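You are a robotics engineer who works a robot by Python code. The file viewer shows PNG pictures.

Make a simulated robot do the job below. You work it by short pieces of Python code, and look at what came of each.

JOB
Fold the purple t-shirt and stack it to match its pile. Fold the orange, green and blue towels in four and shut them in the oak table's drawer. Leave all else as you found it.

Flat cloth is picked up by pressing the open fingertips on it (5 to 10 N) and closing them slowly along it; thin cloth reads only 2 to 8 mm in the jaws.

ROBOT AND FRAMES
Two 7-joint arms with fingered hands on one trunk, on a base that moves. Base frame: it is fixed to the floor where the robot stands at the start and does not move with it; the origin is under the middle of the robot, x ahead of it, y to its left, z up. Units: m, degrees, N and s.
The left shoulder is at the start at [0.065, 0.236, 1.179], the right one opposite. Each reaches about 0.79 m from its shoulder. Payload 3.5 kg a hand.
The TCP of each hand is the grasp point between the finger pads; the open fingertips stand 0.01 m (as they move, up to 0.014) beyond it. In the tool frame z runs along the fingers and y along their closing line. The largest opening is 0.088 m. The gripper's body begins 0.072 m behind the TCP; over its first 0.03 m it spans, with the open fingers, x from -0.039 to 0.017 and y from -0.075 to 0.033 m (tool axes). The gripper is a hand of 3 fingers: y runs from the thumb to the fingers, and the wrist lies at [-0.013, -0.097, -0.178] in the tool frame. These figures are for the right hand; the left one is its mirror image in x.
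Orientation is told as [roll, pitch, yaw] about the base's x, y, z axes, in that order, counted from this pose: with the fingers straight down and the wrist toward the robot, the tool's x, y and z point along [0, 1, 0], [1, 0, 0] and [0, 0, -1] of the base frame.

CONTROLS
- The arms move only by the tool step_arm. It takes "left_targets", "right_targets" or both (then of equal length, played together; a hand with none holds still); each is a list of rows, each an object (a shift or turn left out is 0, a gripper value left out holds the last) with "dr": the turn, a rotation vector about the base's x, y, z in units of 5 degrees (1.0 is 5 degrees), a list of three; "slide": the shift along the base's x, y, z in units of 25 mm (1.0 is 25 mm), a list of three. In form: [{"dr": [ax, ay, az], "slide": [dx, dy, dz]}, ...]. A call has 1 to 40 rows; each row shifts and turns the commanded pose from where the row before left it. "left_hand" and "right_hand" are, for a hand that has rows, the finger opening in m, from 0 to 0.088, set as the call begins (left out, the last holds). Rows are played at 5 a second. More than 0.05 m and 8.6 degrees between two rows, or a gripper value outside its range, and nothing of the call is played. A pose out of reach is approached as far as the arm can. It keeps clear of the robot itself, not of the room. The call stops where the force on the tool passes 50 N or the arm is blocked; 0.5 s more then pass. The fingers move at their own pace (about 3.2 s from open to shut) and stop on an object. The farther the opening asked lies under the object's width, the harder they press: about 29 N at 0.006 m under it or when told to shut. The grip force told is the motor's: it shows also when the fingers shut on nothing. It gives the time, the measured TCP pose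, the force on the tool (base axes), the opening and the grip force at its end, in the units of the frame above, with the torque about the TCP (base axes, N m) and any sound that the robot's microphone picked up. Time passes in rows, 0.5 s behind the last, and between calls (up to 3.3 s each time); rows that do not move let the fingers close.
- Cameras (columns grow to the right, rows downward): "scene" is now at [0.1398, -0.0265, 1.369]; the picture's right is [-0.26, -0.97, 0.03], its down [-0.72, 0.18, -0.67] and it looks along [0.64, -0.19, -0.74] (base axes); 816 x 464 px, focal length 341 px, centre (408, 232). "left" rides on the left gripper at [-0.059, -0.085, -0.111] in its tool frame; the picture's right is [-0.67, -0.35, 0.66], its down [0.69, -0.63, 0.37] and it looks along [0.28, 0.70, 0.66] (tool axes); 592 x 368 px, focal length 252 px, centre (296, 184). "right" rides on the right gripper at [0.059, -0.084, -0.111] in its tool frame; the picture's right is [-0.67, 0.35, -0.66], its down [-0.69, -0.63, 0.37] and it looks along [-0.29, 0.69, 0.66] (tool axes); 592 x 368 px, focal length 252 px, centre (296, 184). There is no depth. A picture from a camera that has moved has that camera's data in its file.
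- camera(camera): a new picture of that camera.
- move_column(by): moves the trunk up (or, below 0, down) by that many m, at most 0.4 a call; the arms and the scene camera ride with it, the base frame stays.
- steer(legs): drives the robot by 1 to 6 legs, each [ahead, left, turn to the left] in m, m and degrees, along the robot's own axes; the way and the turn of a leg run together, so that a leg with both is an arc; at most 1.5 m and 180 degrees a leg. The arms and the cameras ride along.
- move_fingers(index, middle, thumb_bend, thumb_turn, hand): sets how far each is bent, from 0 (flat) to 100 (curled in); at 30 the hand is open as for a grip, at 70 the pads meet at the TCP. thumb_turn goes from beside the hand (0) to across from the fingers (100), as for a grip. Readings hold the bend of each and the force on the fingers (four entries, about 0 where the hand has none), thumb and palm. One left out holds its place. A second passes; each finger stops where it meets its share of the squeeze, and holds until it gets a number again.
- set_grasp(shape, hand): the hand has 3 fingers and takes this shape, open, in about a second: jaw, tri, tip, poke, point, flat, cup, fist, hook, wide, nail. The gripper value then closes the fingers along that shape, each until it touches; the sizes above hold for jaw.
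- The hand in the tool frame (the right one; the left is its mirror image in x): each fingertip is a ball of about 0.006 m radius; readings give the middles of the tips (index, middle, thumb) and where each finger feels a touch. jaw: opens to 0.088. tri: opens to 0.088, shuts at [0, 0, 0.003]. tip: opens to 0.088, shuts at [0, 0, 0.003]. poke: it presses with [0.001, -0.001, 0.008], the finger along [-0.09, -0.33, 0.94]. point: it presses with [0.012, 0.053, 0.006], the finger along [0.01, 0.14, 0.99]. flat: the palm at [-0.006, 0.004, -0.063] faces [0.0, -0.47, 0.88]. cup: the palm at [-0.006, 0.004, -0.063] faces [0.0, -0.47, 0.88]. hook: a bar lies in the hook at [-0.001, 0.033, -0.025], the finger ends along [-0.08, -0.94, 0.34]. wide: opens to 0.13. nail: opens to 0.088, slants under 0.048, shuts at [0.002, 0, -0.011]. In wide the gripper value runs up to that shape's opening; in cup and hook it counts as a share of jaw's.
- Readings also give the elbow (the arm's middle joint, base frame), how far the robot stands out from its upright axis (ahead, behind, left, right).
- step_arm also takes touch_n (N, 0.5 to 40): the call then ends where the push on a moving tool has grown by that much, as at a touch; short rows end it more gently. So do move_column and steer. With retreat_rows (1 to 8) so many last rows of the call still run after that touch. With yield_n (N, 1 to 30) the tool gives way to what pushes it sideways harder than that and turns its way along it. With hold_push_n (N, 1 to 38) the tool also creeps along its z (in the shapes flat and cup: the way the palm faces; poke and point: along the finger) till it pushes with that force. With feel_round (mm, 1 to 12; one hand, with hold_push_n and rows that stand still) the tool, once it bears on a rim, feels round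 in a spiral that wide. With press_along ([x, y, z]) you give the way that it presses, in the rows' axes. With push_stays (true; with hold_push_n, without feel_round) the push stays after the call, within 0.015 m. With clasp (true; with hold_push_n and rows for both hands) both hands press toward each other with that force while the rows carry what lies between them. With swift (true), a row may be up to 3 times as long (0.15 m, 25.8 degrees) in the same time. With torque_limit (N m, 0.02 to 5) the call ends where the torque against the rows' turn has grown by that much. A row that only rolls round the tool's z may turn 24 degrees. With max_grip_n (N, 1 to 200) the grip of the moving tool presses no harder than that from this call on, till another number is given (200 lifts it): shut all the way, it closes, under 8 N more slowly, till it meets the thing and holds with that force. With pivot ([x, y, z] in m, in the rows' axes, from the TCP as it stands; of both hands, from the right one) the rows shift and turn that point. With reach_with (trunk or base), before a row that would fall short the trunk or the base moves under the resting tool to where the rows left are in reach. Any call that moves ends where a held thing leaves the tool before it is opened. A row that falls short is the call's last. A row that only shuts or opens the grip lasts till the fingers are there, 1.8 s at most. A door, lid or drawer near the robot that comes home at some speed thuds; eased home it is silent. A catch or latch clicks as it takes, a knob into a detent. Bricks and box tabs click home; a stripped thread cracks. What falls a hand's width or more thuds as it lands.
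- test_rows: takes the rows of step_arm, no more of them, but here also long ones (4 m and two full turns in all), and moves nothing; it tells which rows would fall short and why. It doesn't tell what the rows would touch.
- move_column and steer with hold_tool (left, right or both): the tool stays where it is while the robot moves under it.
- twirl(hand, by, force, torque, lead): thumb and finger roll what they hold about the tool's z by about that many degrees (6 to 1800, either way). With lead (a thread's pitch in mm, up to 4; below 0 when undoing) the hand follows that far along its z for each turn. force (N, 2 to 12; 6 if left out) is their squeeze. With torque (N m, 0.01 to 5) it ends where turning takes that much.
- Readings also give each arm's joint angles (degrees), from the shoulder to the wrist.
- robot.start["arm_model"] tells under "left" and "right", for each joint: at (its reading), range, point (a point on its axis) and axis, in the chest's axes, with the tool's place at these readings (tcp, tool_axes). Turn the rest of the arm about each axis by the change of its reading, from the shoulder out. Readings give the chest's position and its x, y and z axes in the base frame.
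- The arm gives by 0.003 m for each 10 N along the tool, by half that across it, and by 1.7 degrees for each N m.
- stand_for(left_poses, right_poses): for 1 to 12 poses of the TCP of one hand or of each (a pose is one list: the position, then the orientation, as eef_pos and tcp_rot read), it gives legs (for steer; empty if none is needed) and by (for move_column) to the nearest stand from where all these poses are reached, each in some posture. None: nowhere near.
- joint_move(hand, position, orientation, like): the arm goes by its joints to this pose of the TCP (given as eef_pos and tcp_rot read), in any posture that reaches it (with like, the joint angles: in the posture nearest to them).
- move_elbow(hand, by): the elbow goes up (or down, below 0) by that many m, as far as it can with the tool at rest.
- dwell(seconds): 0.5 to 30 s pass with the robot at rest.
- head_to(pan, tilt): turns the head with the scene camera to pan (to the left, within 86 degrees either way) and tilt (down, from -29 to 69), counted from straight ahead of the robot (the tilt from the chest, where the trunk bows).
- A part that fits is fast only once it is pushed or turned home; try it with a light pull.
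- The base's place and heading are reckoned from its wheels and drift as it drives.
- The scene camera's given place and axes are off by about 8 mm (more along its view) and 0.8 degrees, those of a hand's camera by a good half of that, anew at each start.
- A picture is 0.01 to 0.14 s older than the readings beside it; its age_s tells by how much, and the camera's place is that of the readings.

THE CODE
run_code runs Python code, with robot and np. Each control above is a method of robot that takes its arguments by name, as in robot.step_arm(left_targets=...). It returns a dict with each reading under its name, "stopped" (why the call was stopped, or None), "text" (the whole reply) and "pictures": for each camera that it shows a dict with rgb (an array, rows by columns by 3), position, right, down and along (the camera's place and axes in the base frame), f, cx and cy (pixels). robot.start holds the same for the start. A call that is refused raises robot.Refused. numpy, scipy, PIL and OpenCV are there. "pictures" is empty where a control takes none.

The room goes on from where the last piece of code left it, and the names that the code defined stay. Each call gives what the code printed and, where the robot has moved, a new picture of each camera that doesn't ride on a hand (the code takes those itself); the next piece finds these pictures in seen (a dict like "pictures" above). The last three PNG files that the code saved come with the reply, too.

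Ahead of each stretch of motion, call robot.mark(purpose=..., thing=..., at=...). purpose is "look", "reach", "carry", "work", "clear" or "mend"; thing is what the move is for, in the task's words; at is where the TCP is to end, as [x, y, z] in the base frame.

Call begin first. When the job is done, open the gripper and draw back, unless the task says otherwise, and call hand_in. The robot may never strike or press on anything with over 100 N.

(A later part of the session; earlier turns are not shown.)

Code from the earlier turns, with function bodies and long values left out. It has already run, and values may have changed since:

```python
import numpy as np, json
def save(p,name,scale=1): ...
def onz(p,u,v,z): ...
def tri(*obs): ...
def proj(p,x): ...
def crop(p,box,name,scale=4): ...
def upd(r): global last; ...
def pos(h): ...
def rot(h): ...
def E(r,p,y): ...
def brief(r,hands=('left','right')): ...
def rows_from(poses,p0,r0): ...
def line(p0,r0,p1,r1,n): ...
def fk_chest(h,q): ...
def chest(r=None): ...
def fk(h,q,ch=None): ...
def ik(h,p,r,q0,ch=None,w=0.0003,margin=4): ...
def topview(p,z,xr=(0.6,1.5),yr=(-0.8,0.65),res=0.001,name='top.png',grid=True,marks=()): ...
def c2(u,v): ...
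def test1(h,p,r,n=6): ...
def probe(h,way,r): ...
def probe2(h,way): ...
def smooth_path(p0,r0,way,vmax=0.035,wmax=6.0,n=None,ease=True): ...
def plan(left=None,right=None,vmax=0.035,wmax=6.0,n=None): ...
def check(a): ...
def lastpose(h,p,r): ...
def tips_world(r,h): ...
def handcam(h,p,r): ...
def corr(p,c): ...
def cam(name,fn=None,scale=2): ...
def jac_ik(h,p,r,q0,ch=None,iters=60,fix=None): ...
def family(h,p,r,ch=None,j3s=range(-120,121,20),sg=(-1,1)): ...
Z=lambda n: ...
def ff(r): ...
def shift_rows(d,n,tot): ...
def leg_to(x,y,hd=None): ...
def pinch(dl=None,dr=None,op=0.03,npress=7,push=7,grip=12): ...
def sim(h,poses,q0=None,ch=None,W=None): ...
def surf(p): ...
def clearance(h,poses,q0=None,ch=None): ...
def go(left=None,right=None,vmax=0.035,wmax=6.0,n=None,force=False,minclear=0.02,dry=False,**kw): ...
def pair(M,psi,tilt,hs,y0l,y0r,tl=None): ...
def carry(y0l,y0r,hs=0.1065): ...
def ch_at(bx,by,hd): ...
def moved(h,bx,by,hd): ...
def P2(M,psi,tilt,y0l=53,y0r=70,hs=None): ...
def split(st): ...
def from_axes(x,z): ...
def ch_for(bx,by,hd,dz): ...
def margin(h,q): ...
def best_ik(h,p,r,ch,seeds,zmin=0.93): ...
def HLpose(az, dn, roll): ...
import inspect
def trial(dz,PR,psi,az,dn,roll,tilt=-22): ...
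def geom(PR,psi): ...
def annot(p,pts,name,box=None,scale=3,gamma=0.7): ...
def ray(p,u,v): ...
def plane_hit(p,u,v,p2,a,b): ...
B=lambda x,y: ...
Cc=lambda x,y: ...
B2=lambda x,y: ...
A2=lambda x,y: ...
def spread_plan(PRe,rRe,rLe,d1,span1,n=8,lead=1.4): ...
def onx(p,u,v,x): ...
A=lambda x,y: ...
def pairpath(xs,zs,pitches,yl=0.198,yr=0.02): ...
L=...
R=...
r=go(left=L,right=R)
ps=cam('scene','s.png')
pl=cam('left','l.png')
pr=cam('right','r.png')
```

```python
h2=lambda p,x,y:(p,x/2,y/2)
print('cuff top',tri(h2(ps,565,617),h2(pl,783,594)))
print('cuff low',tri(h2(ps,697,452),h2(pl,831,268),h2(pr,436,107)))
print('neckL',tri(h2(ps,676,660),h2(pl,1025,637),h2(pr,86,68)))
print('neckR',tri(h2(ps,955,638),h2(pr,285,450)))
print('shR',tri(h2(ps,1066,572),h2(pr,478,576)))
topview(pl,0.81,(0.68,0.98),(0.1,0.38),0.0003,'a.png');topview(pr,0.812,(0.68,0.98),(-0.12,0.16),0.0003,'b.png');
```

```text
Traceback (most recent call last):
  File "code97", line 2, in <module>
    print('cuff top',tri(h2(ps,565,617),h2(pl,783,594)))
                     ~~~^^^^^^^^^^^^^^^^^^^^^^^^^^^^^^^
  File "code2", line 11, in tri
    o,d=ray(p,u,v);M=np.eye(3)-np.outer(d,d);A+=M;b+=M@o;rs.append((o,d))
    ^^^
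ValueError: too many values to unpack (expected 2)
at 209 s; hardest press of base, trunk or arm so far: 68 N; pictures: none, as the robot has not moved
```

```python
def rdir(p,u,v):
    d=p['along']+p['right']*(u-p['cx'])/p['f']+p['down']*(v-p['cy'])/p['f'];return d/np.linalg.norm(d)
def ray(p,u,v): return np.array(p['position'],float),rdir(p,u,v)
def plane_hit(p,u,v,p2,a,b):
    nn=np.cross(rdir(p2,*a),rdir(p2,*b));d=rdir(p,u,v);s=((p2['position']-p['position'])@nn)/(d@nn);return p['position']+s*d
def onx(p,u,v,x):
    d=rdir(p,u,v);return p['position']+d*(x-p['position'][0])/d[0]
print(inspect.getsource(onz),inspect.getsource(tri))
print('cuff top',tri(h2(ps,565,617),h2(pl,783,594)))
print('cuff low',tri(h2(ps,697,452),h2(pl,831,268),h2(pr,436,107)))
print('neckL',tri(h2(ps,676,660),h2(pl,1025,637),h2(pr,86,68)))
print('neckR',tri(h2(ps,955,638),h2(pr,285,450)))
print('shR',tri(h2(ps,1066,572),h2(pr,478,576)))
topview(pl,0.81,(0.68,0.98),(0.1,0.38),0.0003,'a.png');topview(pr,0.812,(0.68,0.98),(-0.12,0.16),0.0003,'b.png');
```

```text
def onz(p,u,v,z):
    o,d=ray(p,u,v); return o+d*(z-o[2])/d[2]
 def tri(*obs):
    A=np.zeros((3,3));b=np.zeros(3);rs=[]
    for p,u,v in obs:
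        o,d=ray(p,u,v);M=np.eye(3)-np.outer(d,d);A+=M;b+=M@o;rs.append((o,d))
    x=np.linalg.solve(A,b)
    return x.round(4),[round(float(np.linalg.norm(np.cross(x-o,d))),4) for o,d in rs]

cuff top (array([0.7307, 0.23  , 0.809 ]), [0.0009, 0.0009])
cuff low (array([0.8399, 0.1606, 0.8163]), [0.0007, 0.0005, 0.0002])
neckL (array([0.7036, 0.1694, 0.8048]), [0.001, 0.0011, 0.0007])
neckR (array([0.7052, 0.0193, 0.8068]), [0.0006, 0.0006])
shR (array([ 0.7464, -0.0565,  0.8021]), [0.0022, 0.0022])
at 209 s; hardest press of base, trunk or arm so far: 68 N; pictures: a.png, b.png
```

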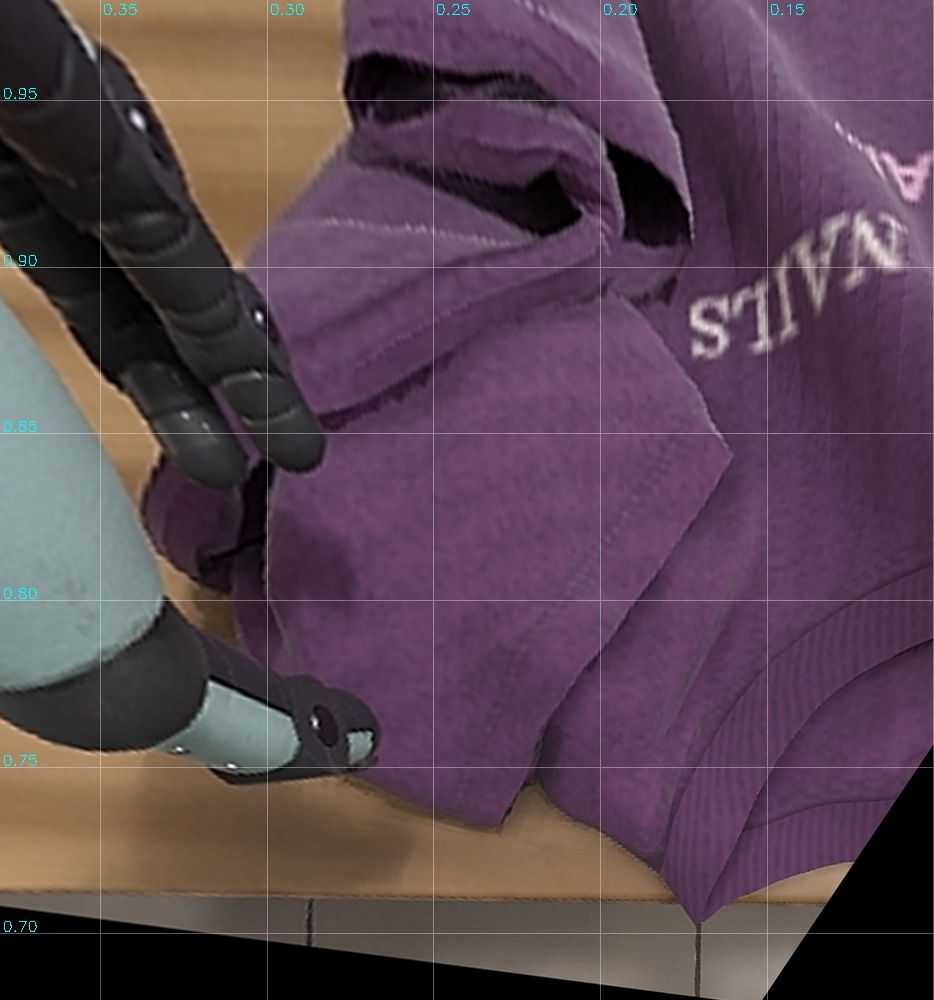

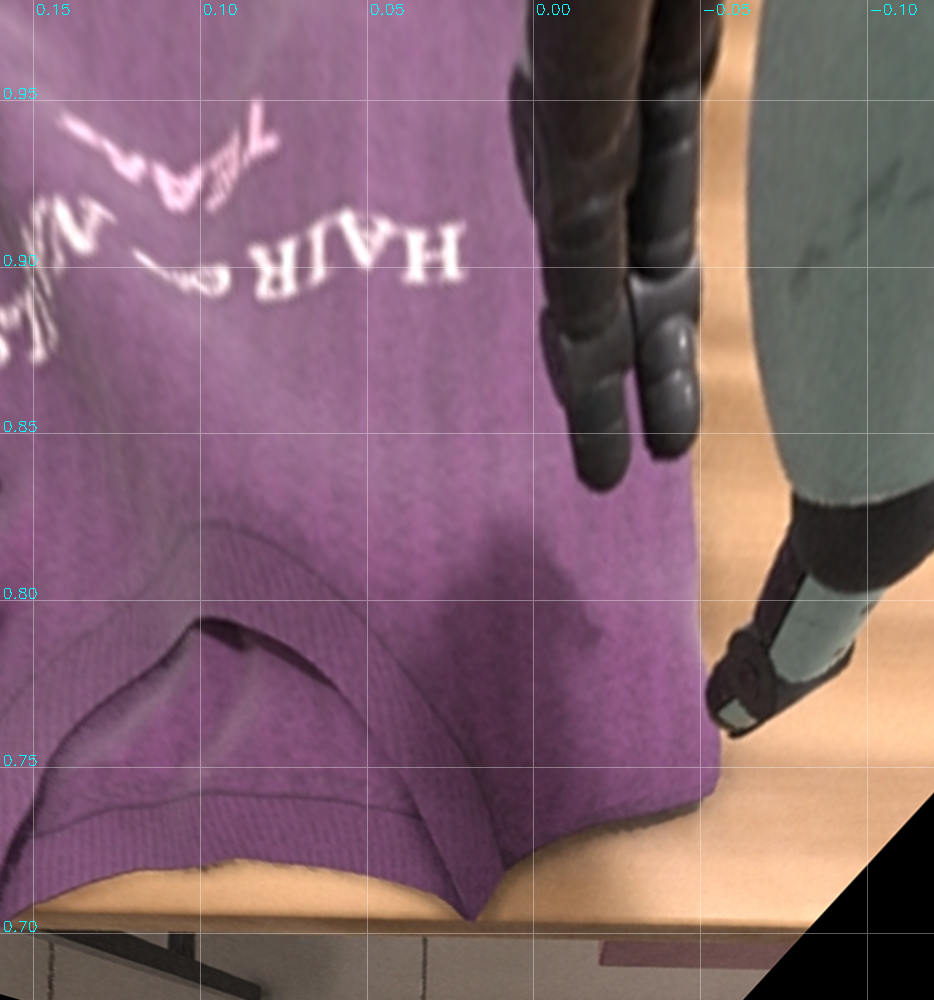

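```python
robot.mark(purpose='mend',thing='purple t-shirt',at=[0.745,0.248,0.812])
r=go(left=[(np.array([0.7455,0.247,0.818]),E(0,0,-8))],right=[(np.array([0.7465,-0.041,0.818]),E(0,0,25))],vmax=0.02,left_hand=0.033)
r=pinch(dl=np.array([-0.013,0.002,0]),dr=np.array([0.012,0.006,0]),op=0.04,grip=15)
ps=cam('scene');pl=cam('left','l.png');pr=cam('right','r.png')
```

```text
t=210.3 stopped=None base=[0.2543, 0.127, -2.2] chest=[0.3446, 0.1233, 0.9677]
  left p=[0.745, 0.2477, 0.8185] r=[0.0, 0.0, -8.0] F=[-0.7, 0.1, -0.2] w=0.0326 gf=0.0 q=[132.0, 76.4, -101.8, 141.6, 84.9, -81.4, 119.3] elb=[0.614, 0.544, 1.093]
  right p=[0.7465, -0.0405, 0.8185] r=[0.0, -0.2, 25.3] F=[0.0, 0.8, 2.9] w=0.0392 gf=0.1 q=[115.9, 85.5, -86.7, 137.8, 84.9, -66.1, 80.1] elb=[0.554, -0.355, 1.053]
t=212.1 stopped=None base=[0.2543, 0.127, -2.2] chest=[0.3438, 0.1232, 0.9679]
  left p=[0.745, 0.2477, 0.8127] r=[0.0, -0.3, -7.9] F=[-1.9, -1.5, 6.5] w=0.0318 gf=0.2 q=[130.9, 76.0, -102.1, 141.6, 83.2, -81.4, 120.2] elb=[0.617, 0.543, 1.09]
  right p=[0.746, -0.0404, 0.8139] r=[-0.1, -0.3, 25.2] F=[0.9, 0.6, 5.9] w=0.0392 gf=0.1 q=[115.0, 85.1, -86.9, 137.9, 83.5, -65.9, 80.7] elb=[0.555, -0.355, 1.05]
t=214.7 stopped=None base=[0.2543, 0.127, -2.2] chest=[0.3434, 0.1233, 0.968]
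  left p=[0.7322, 0.25, 0.8118] r=[0.0, -0.2, -7.9] F=[1.6, 0.4, 7.5] w=0.0 gf=14.7 q=[131.1, 76.7, -102.2, 144.3, 83.2, -82.8, 122.5] elb=[0.614, 0.545, 1.09]
  right p=[0.7579, -0.0341, 0.8129] r=[-0.1, -0.2, 25.2] F=[-1.2, -0.1, 4.9] w=0.0 gf=15.3 q=[114.9, 82.7, -86.8, 135.1, 83.6, -65.9, 80.2] elb=[0.566, -0.348, 1.0491]
   tips left [[-0.0075, 0.0023, 0.003], [0.0075, -0.0018, 0.004], [-0.0011, -0.0092, 0.004]]
   tips right [[0.0072, 0.0036, 0.0042], [-0.0099, 0.0006, 0.0014], [0.0001, -0.0086, 0.0031]]
at 215 s; hardest press of base, trunk or arm so far: 68 N; pictures: scene, l.png, r.png
```

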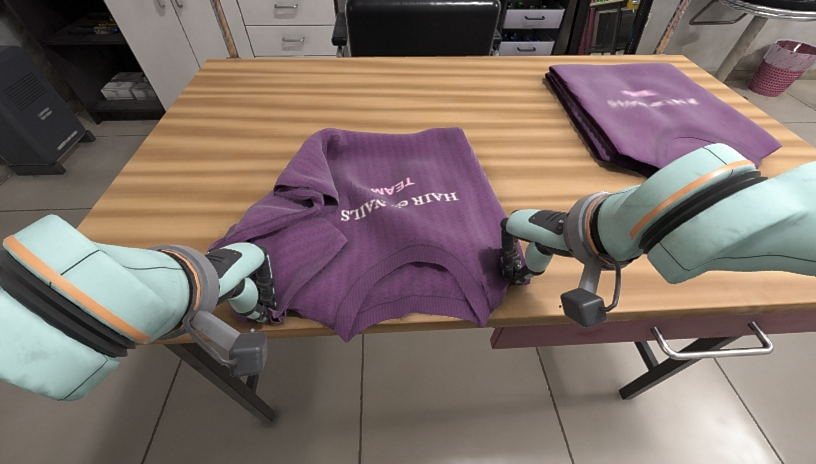

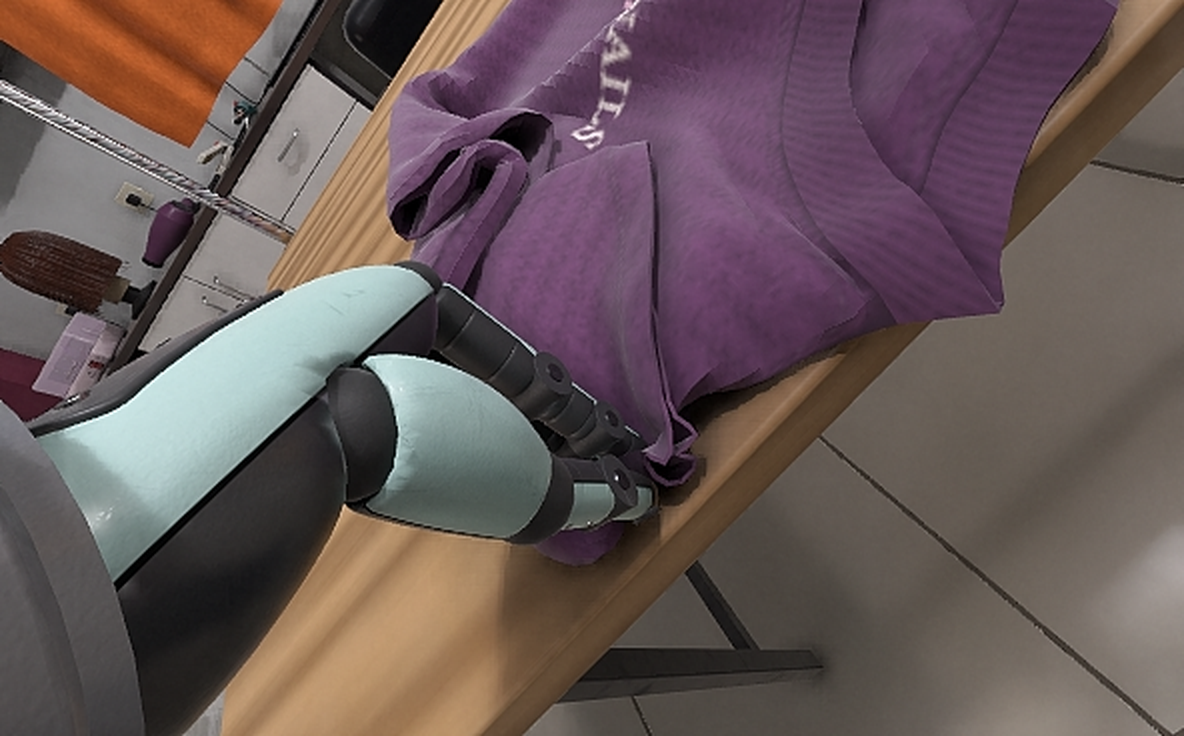

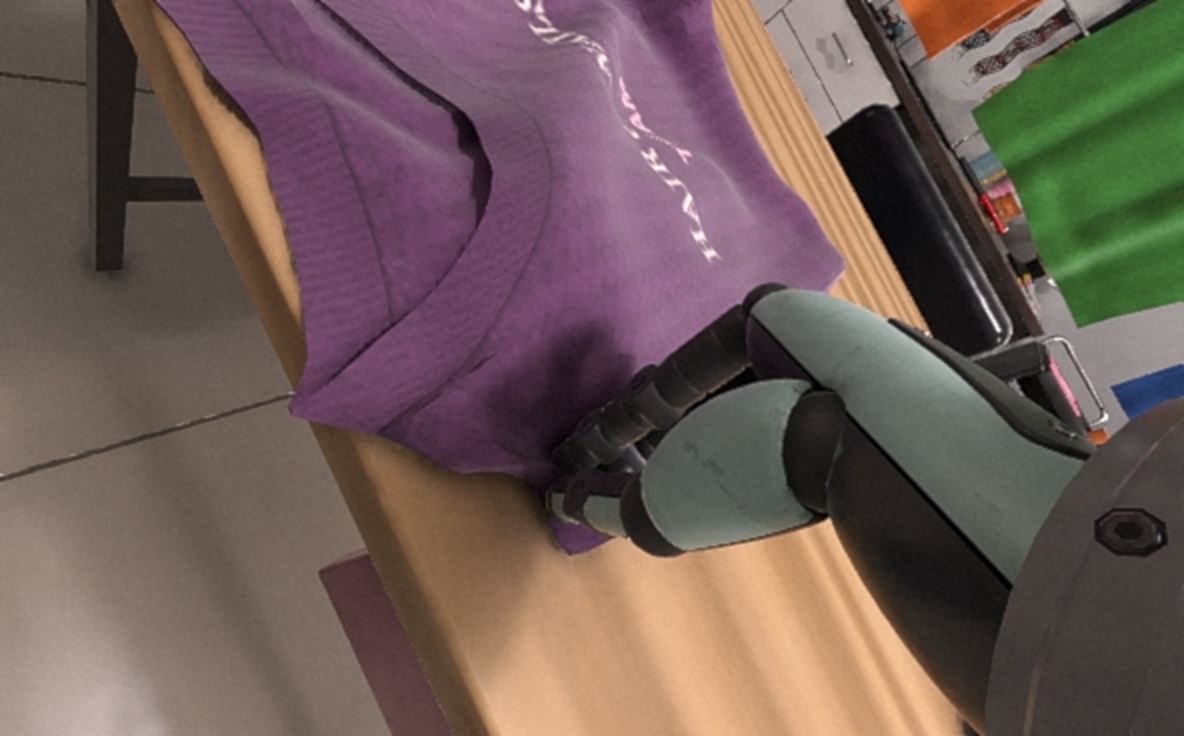

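```python
robot.mark(purpose='mend',thing='purple t-shirt',at=[0.765,0.305,0.885])
r=go(left=[(np.array([0.738,0.26,0.845]),E(0,0,-8)),(np.array([0.765,0.305,0.885]),E(0,0,-12))],vmax=0.022)
ps=cam('scene','s.png');pl=cam('left','l.png');pr=cam('right','r.png')
```

```text
t=217.0 stopped=None base=[0.2543, 0.127, -2.2] chest=[0.344, 0.1236, 0.9676]
  left p=[0.7645, 0.3045, 0.882] r=[0.0, 0.3, -12.1] F=[0.1, -0.7, -1.1] w=0.0 gf=15.3 q=[138.5, 92.4, -99.8, 136.4, 99.1, -75.7, 89.8] elb=[0.547, 0.595, 1.095]
at 217 s; hardest press of base, trunk or arm so far: 68 N; pictures: scene, s.png, l.png, r.png
```

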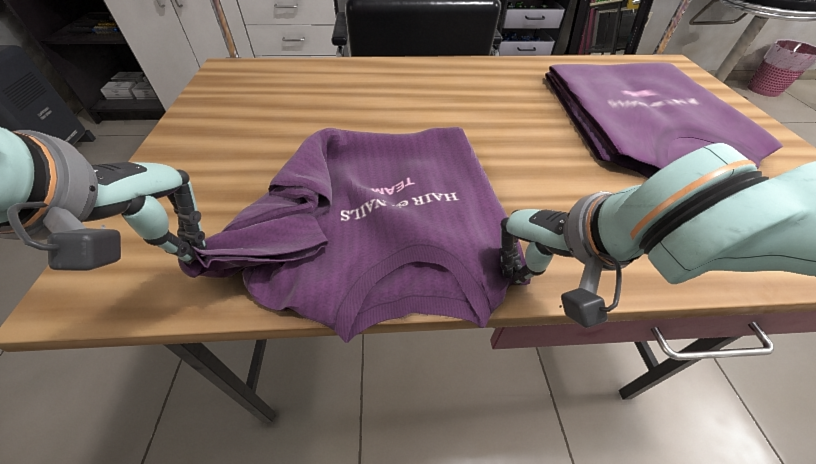

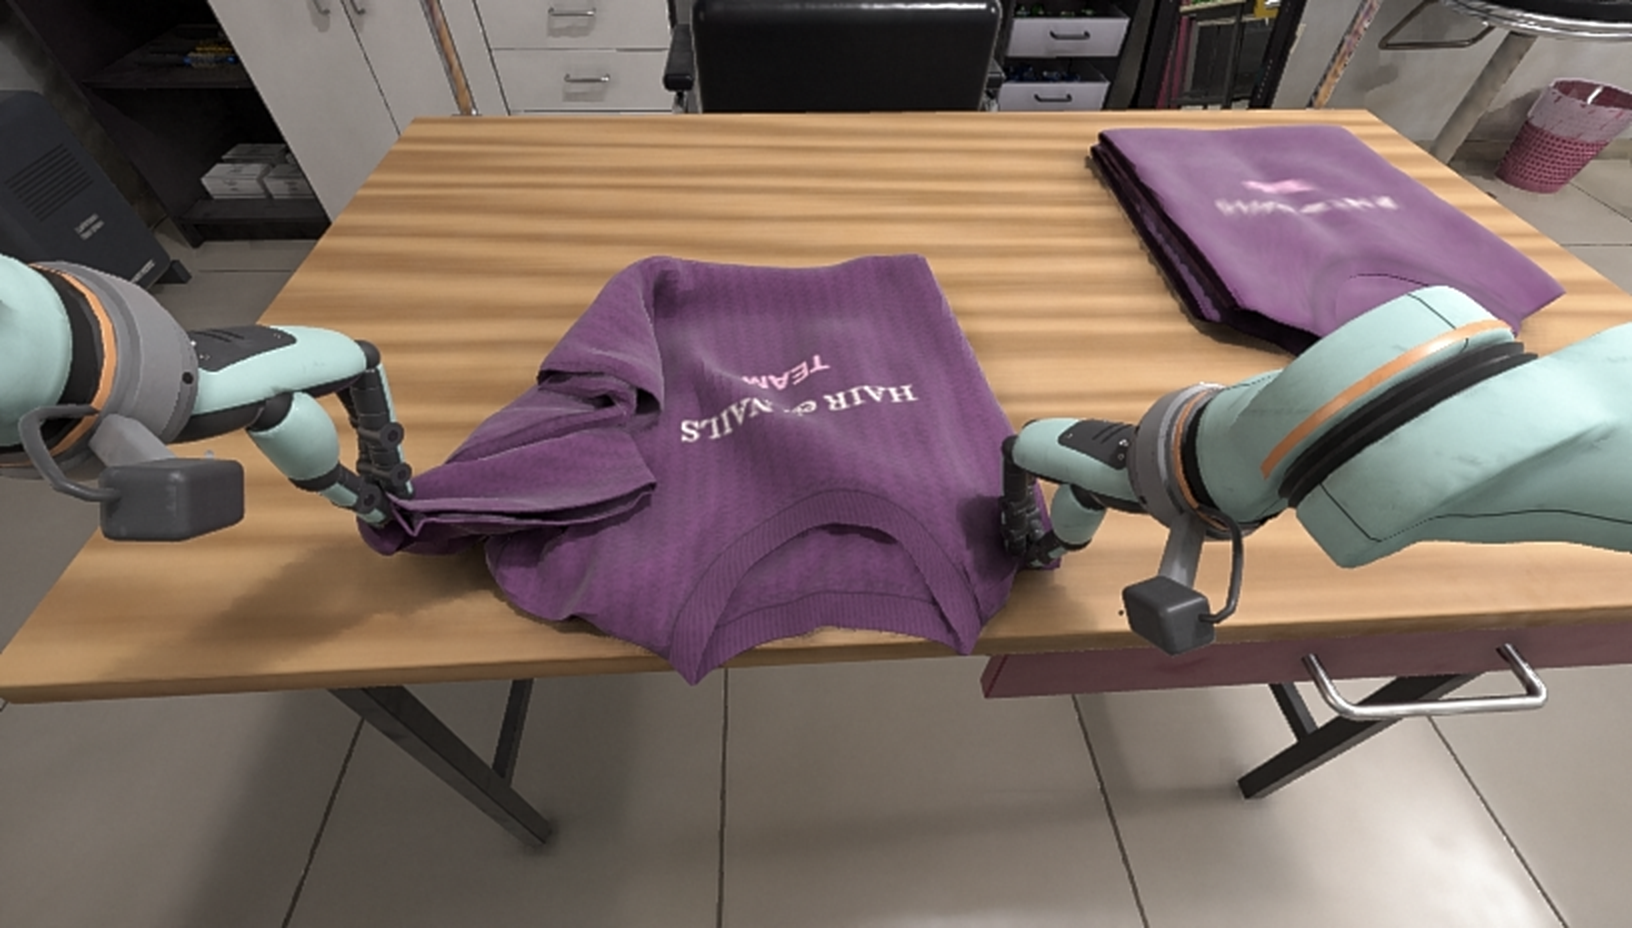

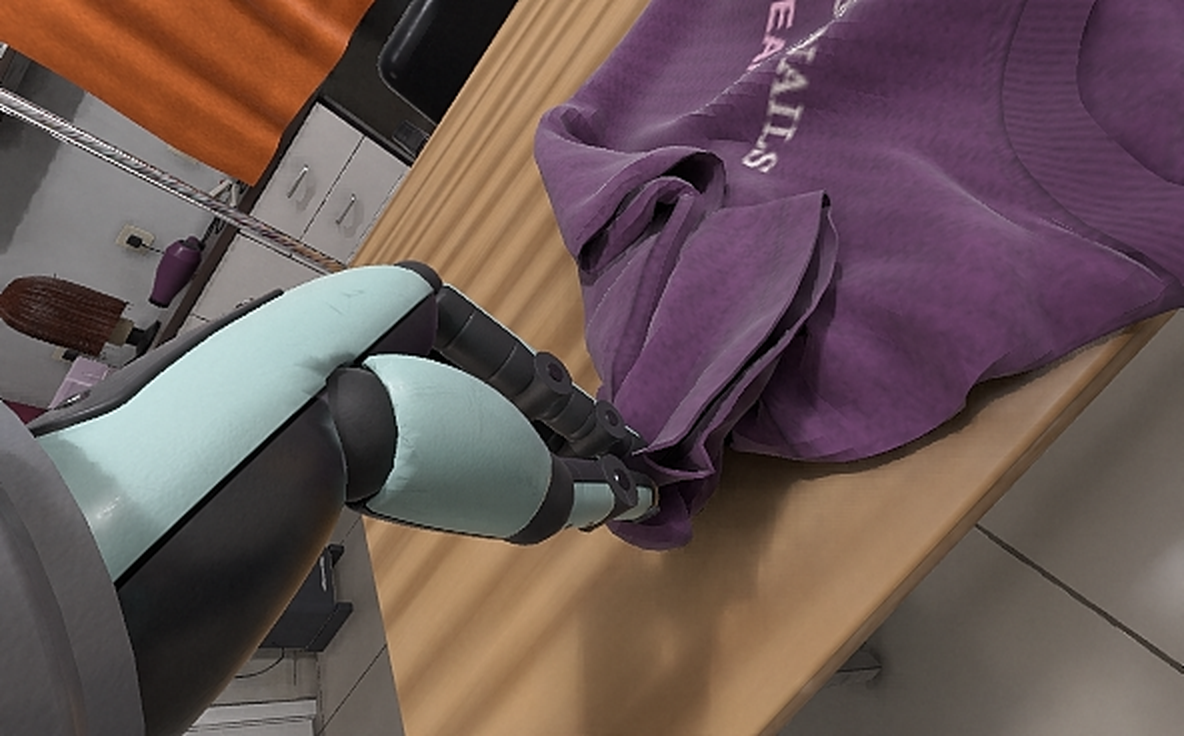

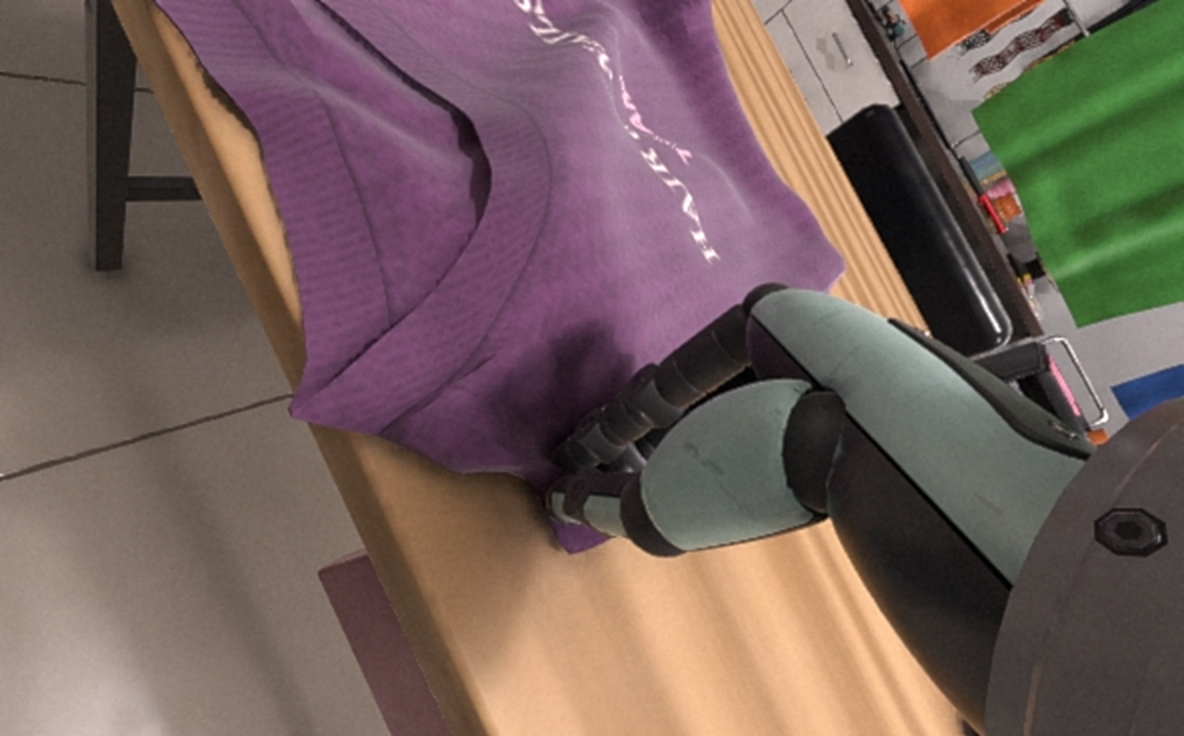

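```python
robot.mark(purpose='mend',thing='purple t-shirt',at=[0.82,0.412,0.83])
L=[(np.array([0.785,0.36,0.895]),E(0,0,12)),(np.array([0.805,0.40,0.865]),E(-8,0,32)),(np.array([0.818,0.415,0.832]),E(-15,0,42))]
go(left=L,dry=True,vmax=0.022)
r=go(left=L,vmax=0.022)
ps=cam('scene','s.png');pl=cam('left','l.png')
```

```text
clear left 0.146 (12, np.float64(1.0)) end q [ 132.   96. -110.  131.   85.  -86.  142.] elbow [0.537 0.613 1.073] maxerr 0.0001
rows 13 ok True
t=220.9 stopped=None base=[0.2543, 0.127, -2.2] chest=[0.3443, 0.1237, 0.967]
  left p=[0.8186, 0.4148, 0.8314] r=[-14.9, -0.4, 41.9] F=[-0.6, 0.4, 1.5] w=0.0 gf=15.1 q=[133.3, 97.0, -110.9, 131.2, 85.1, -86.1, 142.2] elb=[0.532, 0.612, 1.073]
at 221 s; hardest press of base, trunk or arm so far: 68 N; pictures: scene, s.png, l.png
```

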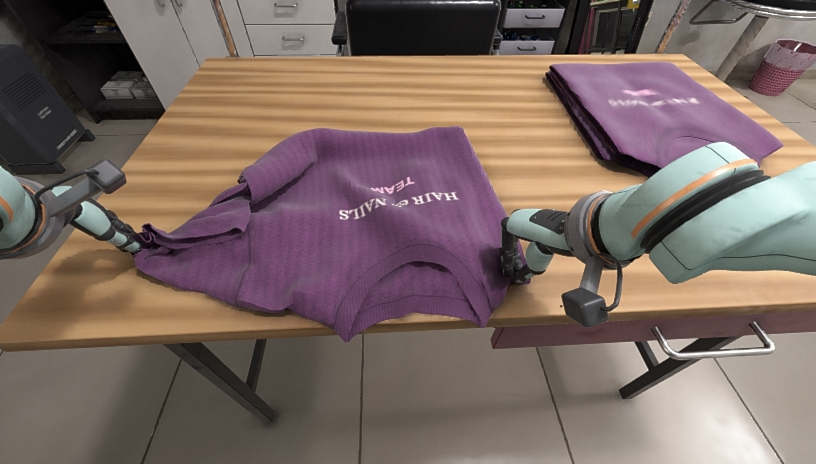

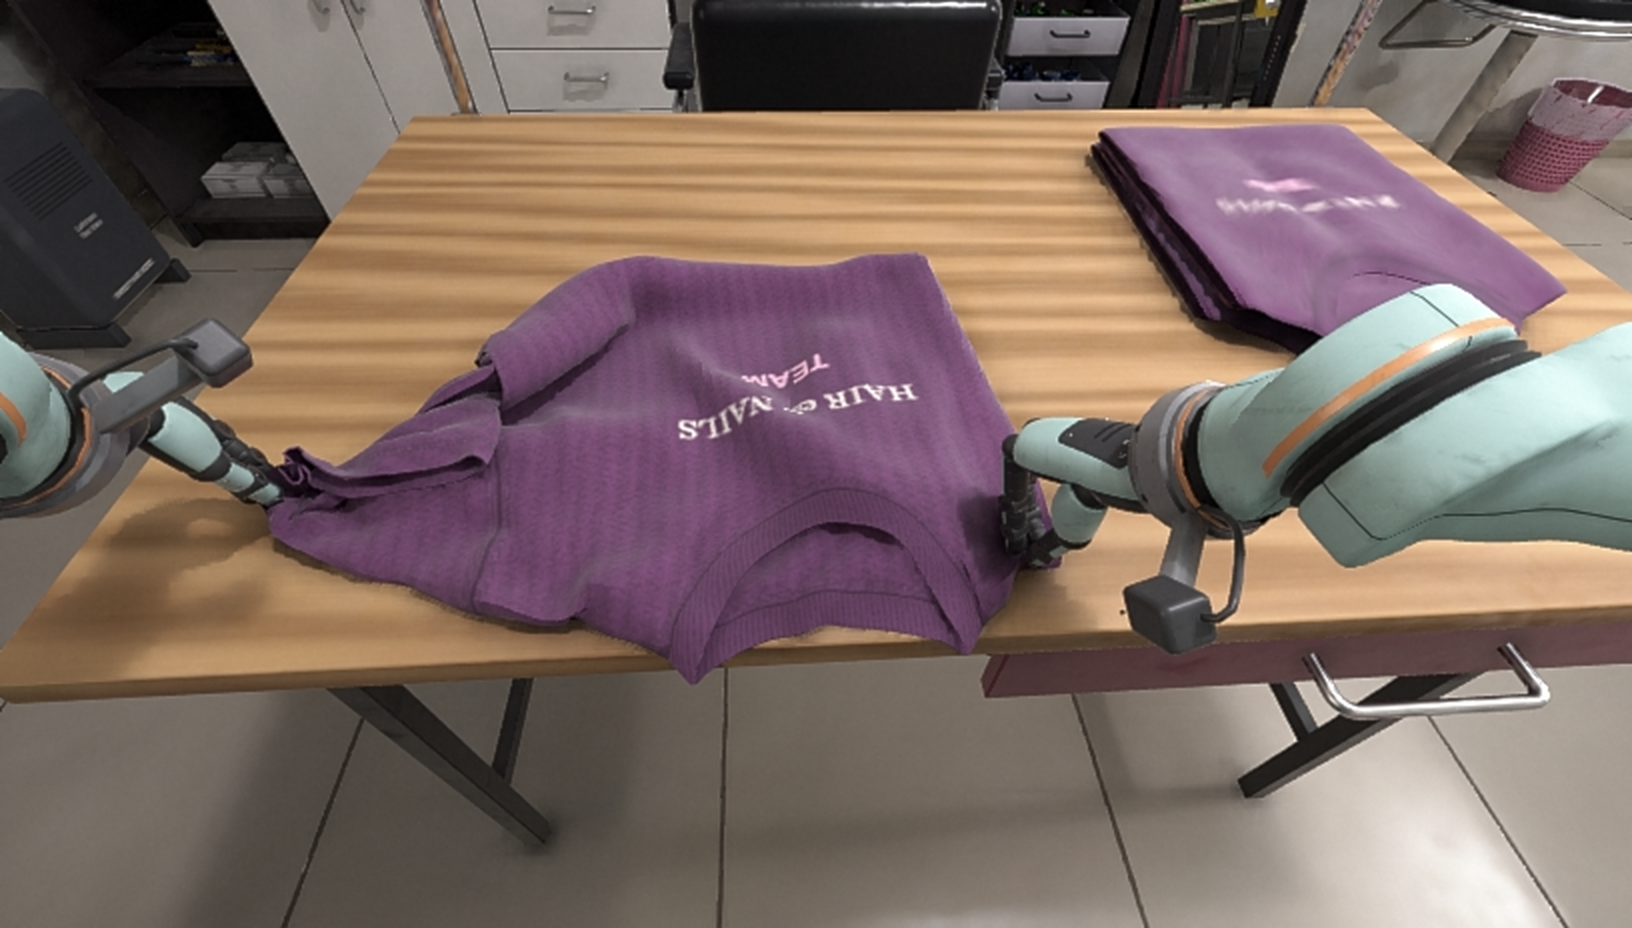

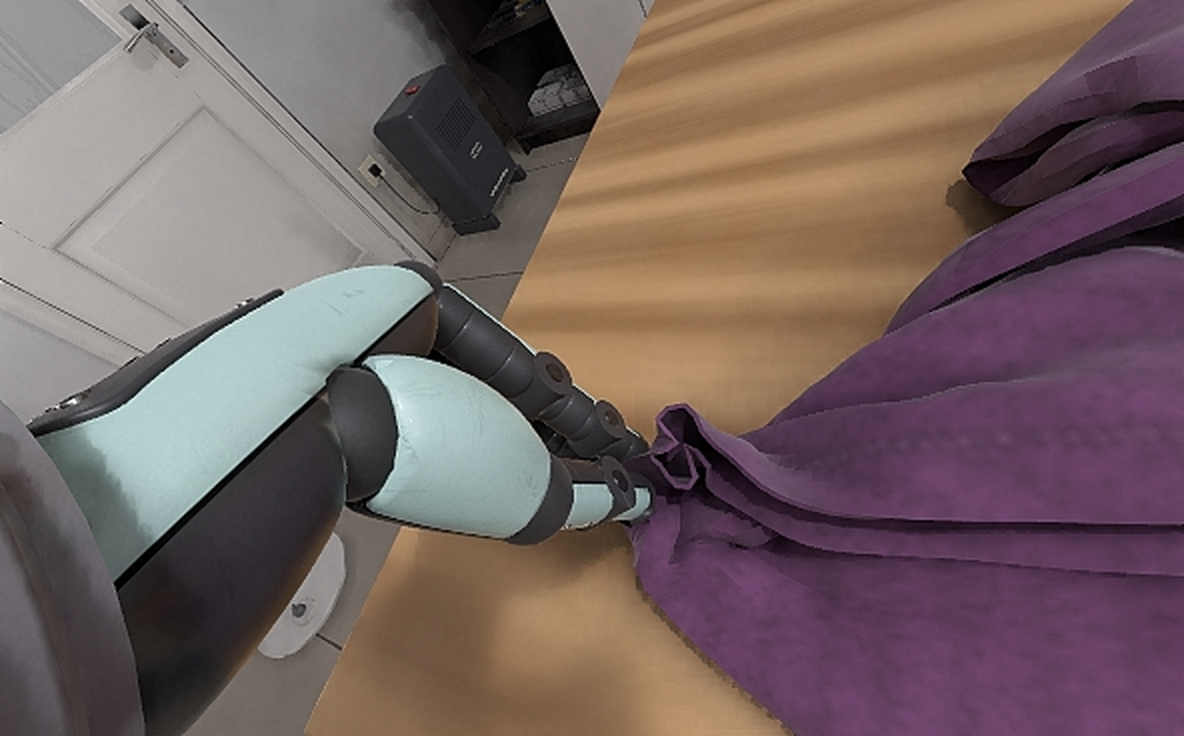

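```python
robot.mark(purpose='mend',thing='purple t-shirt',at=[0.775,0.345,0.865])
r=upd(robot.step_arm(left_targets=shift_rows(np.array([0.0,0.004,0.002]),4,5),left_hand=0.04));brief(r,['left'])
r=go(left=[(pos('left')+[0.003,0.012,0.035],E(-12,0,35)),(np.array([0.795,0.385,0.885]),E(-4,0,5)),(np.array([0.778,0.345,0.868]),E(0,0,-20))],wmax=7)
ps=cam('scene','s.png');pl=cam('left','l.png');topview(ps,0.808,(0.66,1.12),(-0.12,0.52),0.0005,'top.png');
```

```text
t=222.2 stopped=None base=[0.2543, 0.127, -2.2] chest=[0.3442, 0.1237, 0.967]
  left p=[0.8185, 0.4187, 0.8341] r=[-14.9, -0.4, 41.9] F=[-1.1, -1.4, 0.8] w=0.0381 gf=0.0 q=[133.4, 97.8, -110.7, 131.1, 85.4, -86.0, 141.1] elb=[0.528, 0.614, 1.072]
t=225.2 stopped=None base=[0.2543, 0.127, -2.2] chest=[0.344, 0.1237, 0.9673]
  left p=[0.7784, 0.3454, 0.8681] r=[-0.2, 0.1, -19.9] F=[-0.9, 0.6, 0.3] w=0.0381 gf=0.1 q=[137.5, 100.3, -105.1, 132.7, 98.6, -64.3, 66.0] elb=[0.514, 0.618, 1.078]
at 225 s; hardest press of base, trunk or arm so far: 68 N; pictures: scene, s.png, l.png, top.png
```

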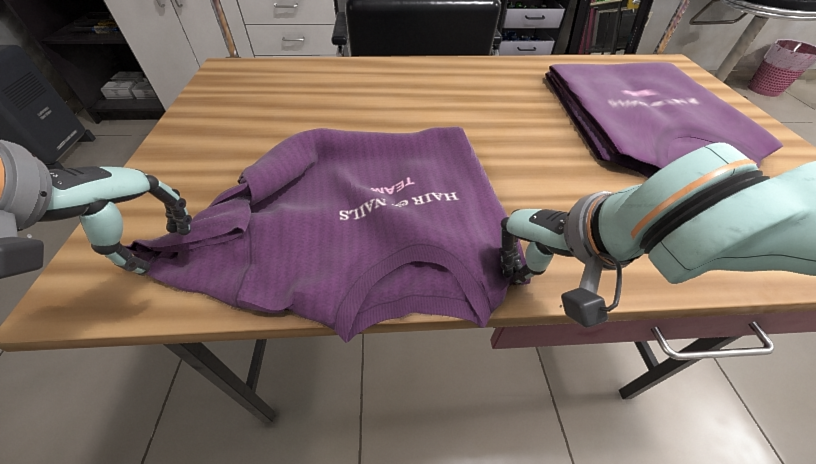

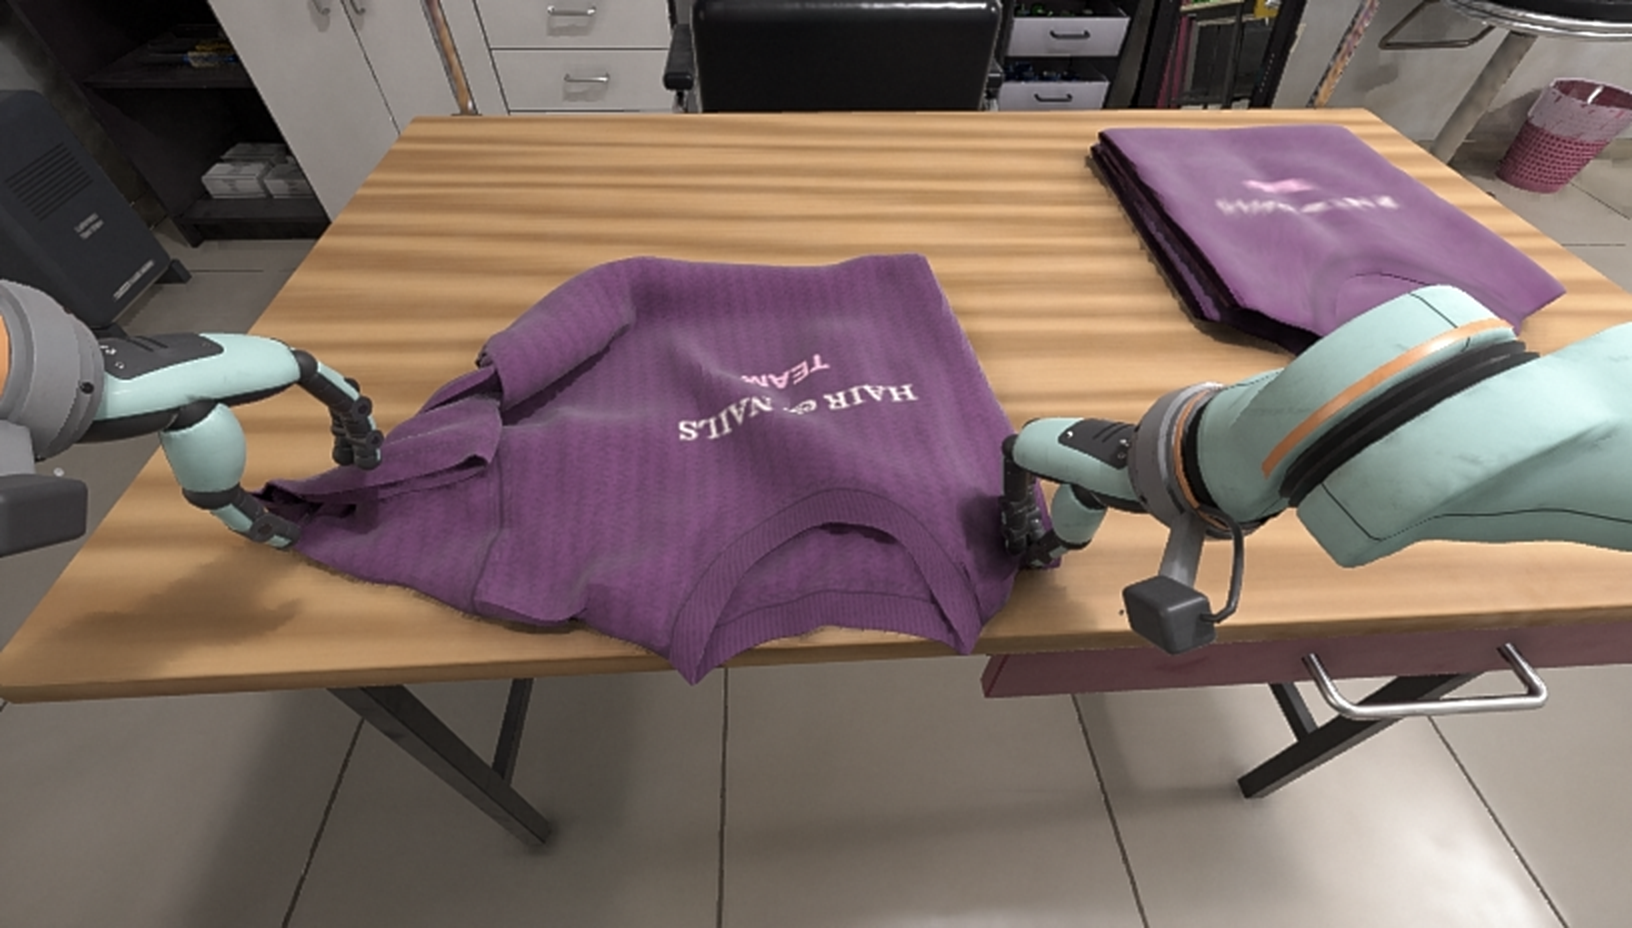

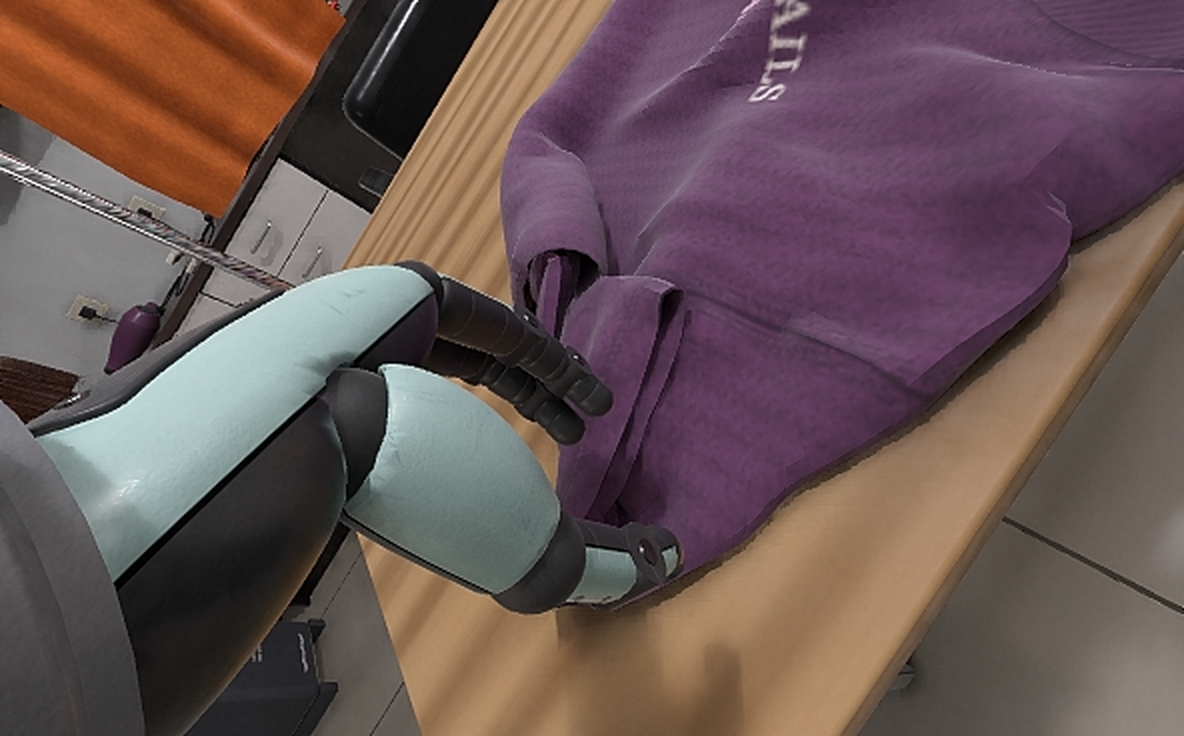

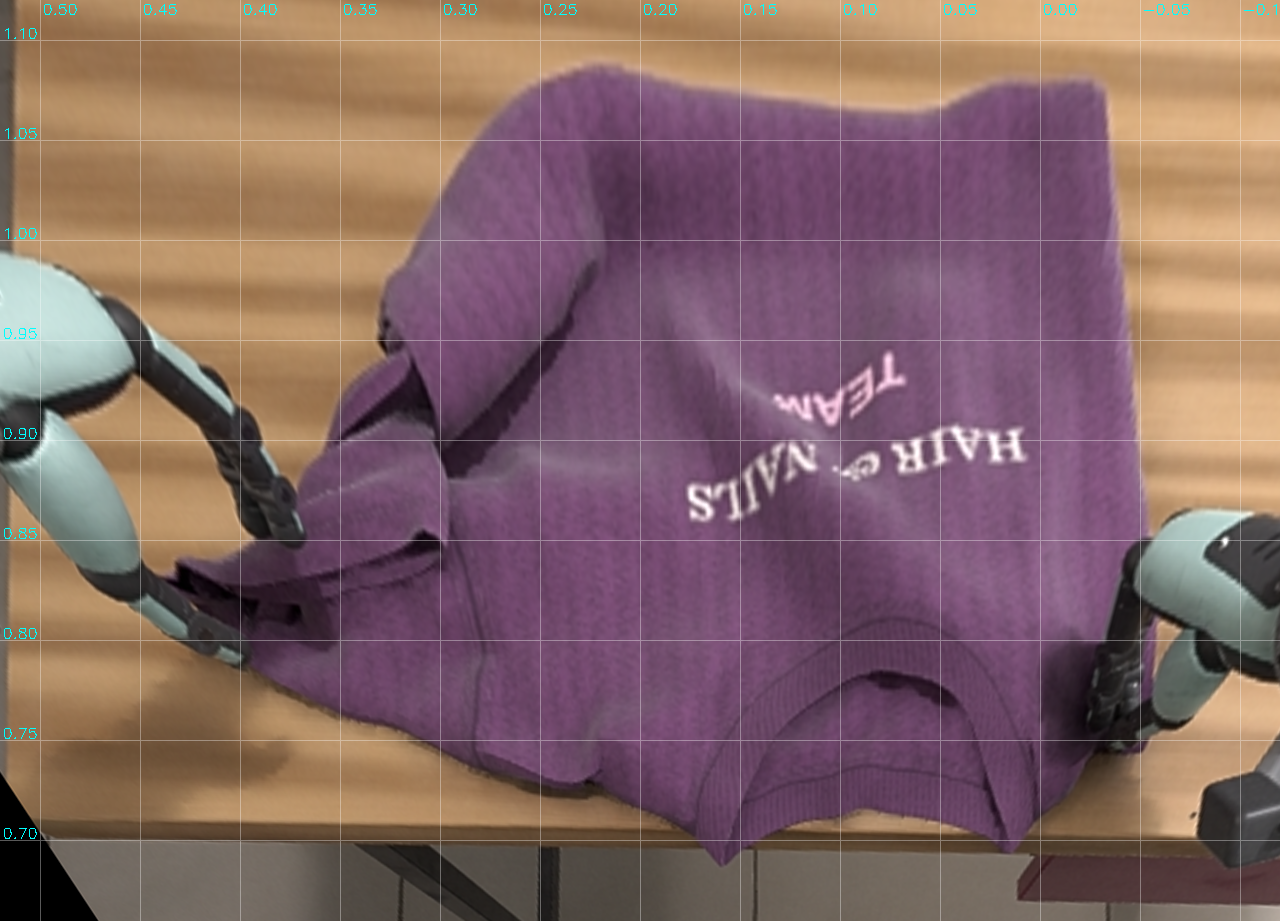

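```python
robot.mark(purpose='mend',thing='purple t-shirt',at=[0.769,0.352,0.812])
r=go(left=[(np.array([0.770,0.351,0.817]),E(0,0,-22))],vmax=0.02)
r=pinch(dl=np.array([0.011,-0.0045,0]),op=0.04,grip=15)
robot.mark(purpose='mend',thing='purple t-shirt',at=[0.90,-0.036,1.03])
pL,pR=pos('left'),pos('right')
L=[(np.array([0.788,0.344,0.87]),E(0,0,-20)),(np.array([0.83,0.342,0.955]),E(0,-2,-12)),(np.array([0.895,0.34,1.015]),E(0,-4,-5))]
R=[(np.array([0.768,-0.034,0.875]),E(0,0,22)),(np.array([0.82,-0.035,0.965]),E(0,-2,12)),(np.array([0.895,-0.036,1.03]),E(0,-4,3))]
r=go(left=L,right=R,vmax=0.024)
ps=cam('scene','s.png')
```

```text
t=226.3 stopped=None base=[0.2543, 0.127, -2.2] chest=[0.344, 0.1238, 0.9673]
  left p=[0.7688, 0.3507, 0.8168] r=[-0.3, 0.2, -21.7] F=[0.4, -1.1, 1.9] w=0.0381 gf=0.1 q=[129.4, 101.3, -107.2, 136.1, 86.0, -56.5, 66.9] elb=[0.513, 0.623, 1.065]
t=228.3 stopped=None base=[0.2543, 0.127, -2.2] chest=[0.3437, 0.1237, 0.9674]
  left p=[0.7694, 0.3503, 0.8114] r=[-0.2, 0.0, -21.7] F=[0.4, 0.7, 4.4] w=0.0385 gf=0.1 q=[128.4, 100.9, -107.4, 136.1, 84.0, -55.6, 67.7] elb=[0.515, 0.622, 1.064]
t=229.7 stopped=None base=[0.2543, 0.127, -2.2] chest=[0.3433, 0.1235, 0.9674]
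  left p=[0.7691, 0.3503, 0.811] r=[-0.2, -0.2, -21.8] F=[-0.8, 0.0, 8.0] w=0.0389 gf=0.0 q=[128.1, 101.0, -107.4, 136.2, 83.4, -55.3, 67.8] elb=[0.515, 0.623, 1.063]
t=232.2 stopped=None base=[0.2543, 0.127, -2.2] chest=[0.3435, 0.1235, 0.9674]
  left p=[0.7808, 0.3462, 0.8113] r=[-0.2, 0.1, -21.7] F=[-0.7, -0.6, 6.8] w=0.0 gf=14.6 q=[127.9, 98.6, -107.0, 133.7, 84.4, -55.1, 67.4] elb=[0.526, 0.617, 1.065]
   tips left [[-0.0054, 0.0011, 0.0037], [0.0086, 0.0017, 0.0041], [0.0004, -0.0083, 0.0038]]
t=235.7 stopped=None base=[0.2543, 0.127, -2.2] chest=[0.3445, 0.1236, 0.9687]
  left p=[0.8956, 0.34, 1.0131] r=[0.1, -4.2, -5.3] F=[-2.1, -0.7, 1.5] w=0.0 gf=15.1 q=[145.9, 81.6, -98.6, 98.9, 114.3, -80.9, 69.4] elb=[0.576, 0.555, 1.131]
  right p=[0.8956, -0.0363, 1.0284] r=[-0.2, -3.9, 3.0] F=[0.3, 0.7, 0.1] w=0.0 gf=15.5 q=[138.5, 66.4, -83.9, 91.6, 113.8, -91.1, 79.8] elb=[0.603, -0.267, 1.13]
at 236 s; hardest press of base, trunk or arm so far: 68 N; pictures: scene, s.png
```

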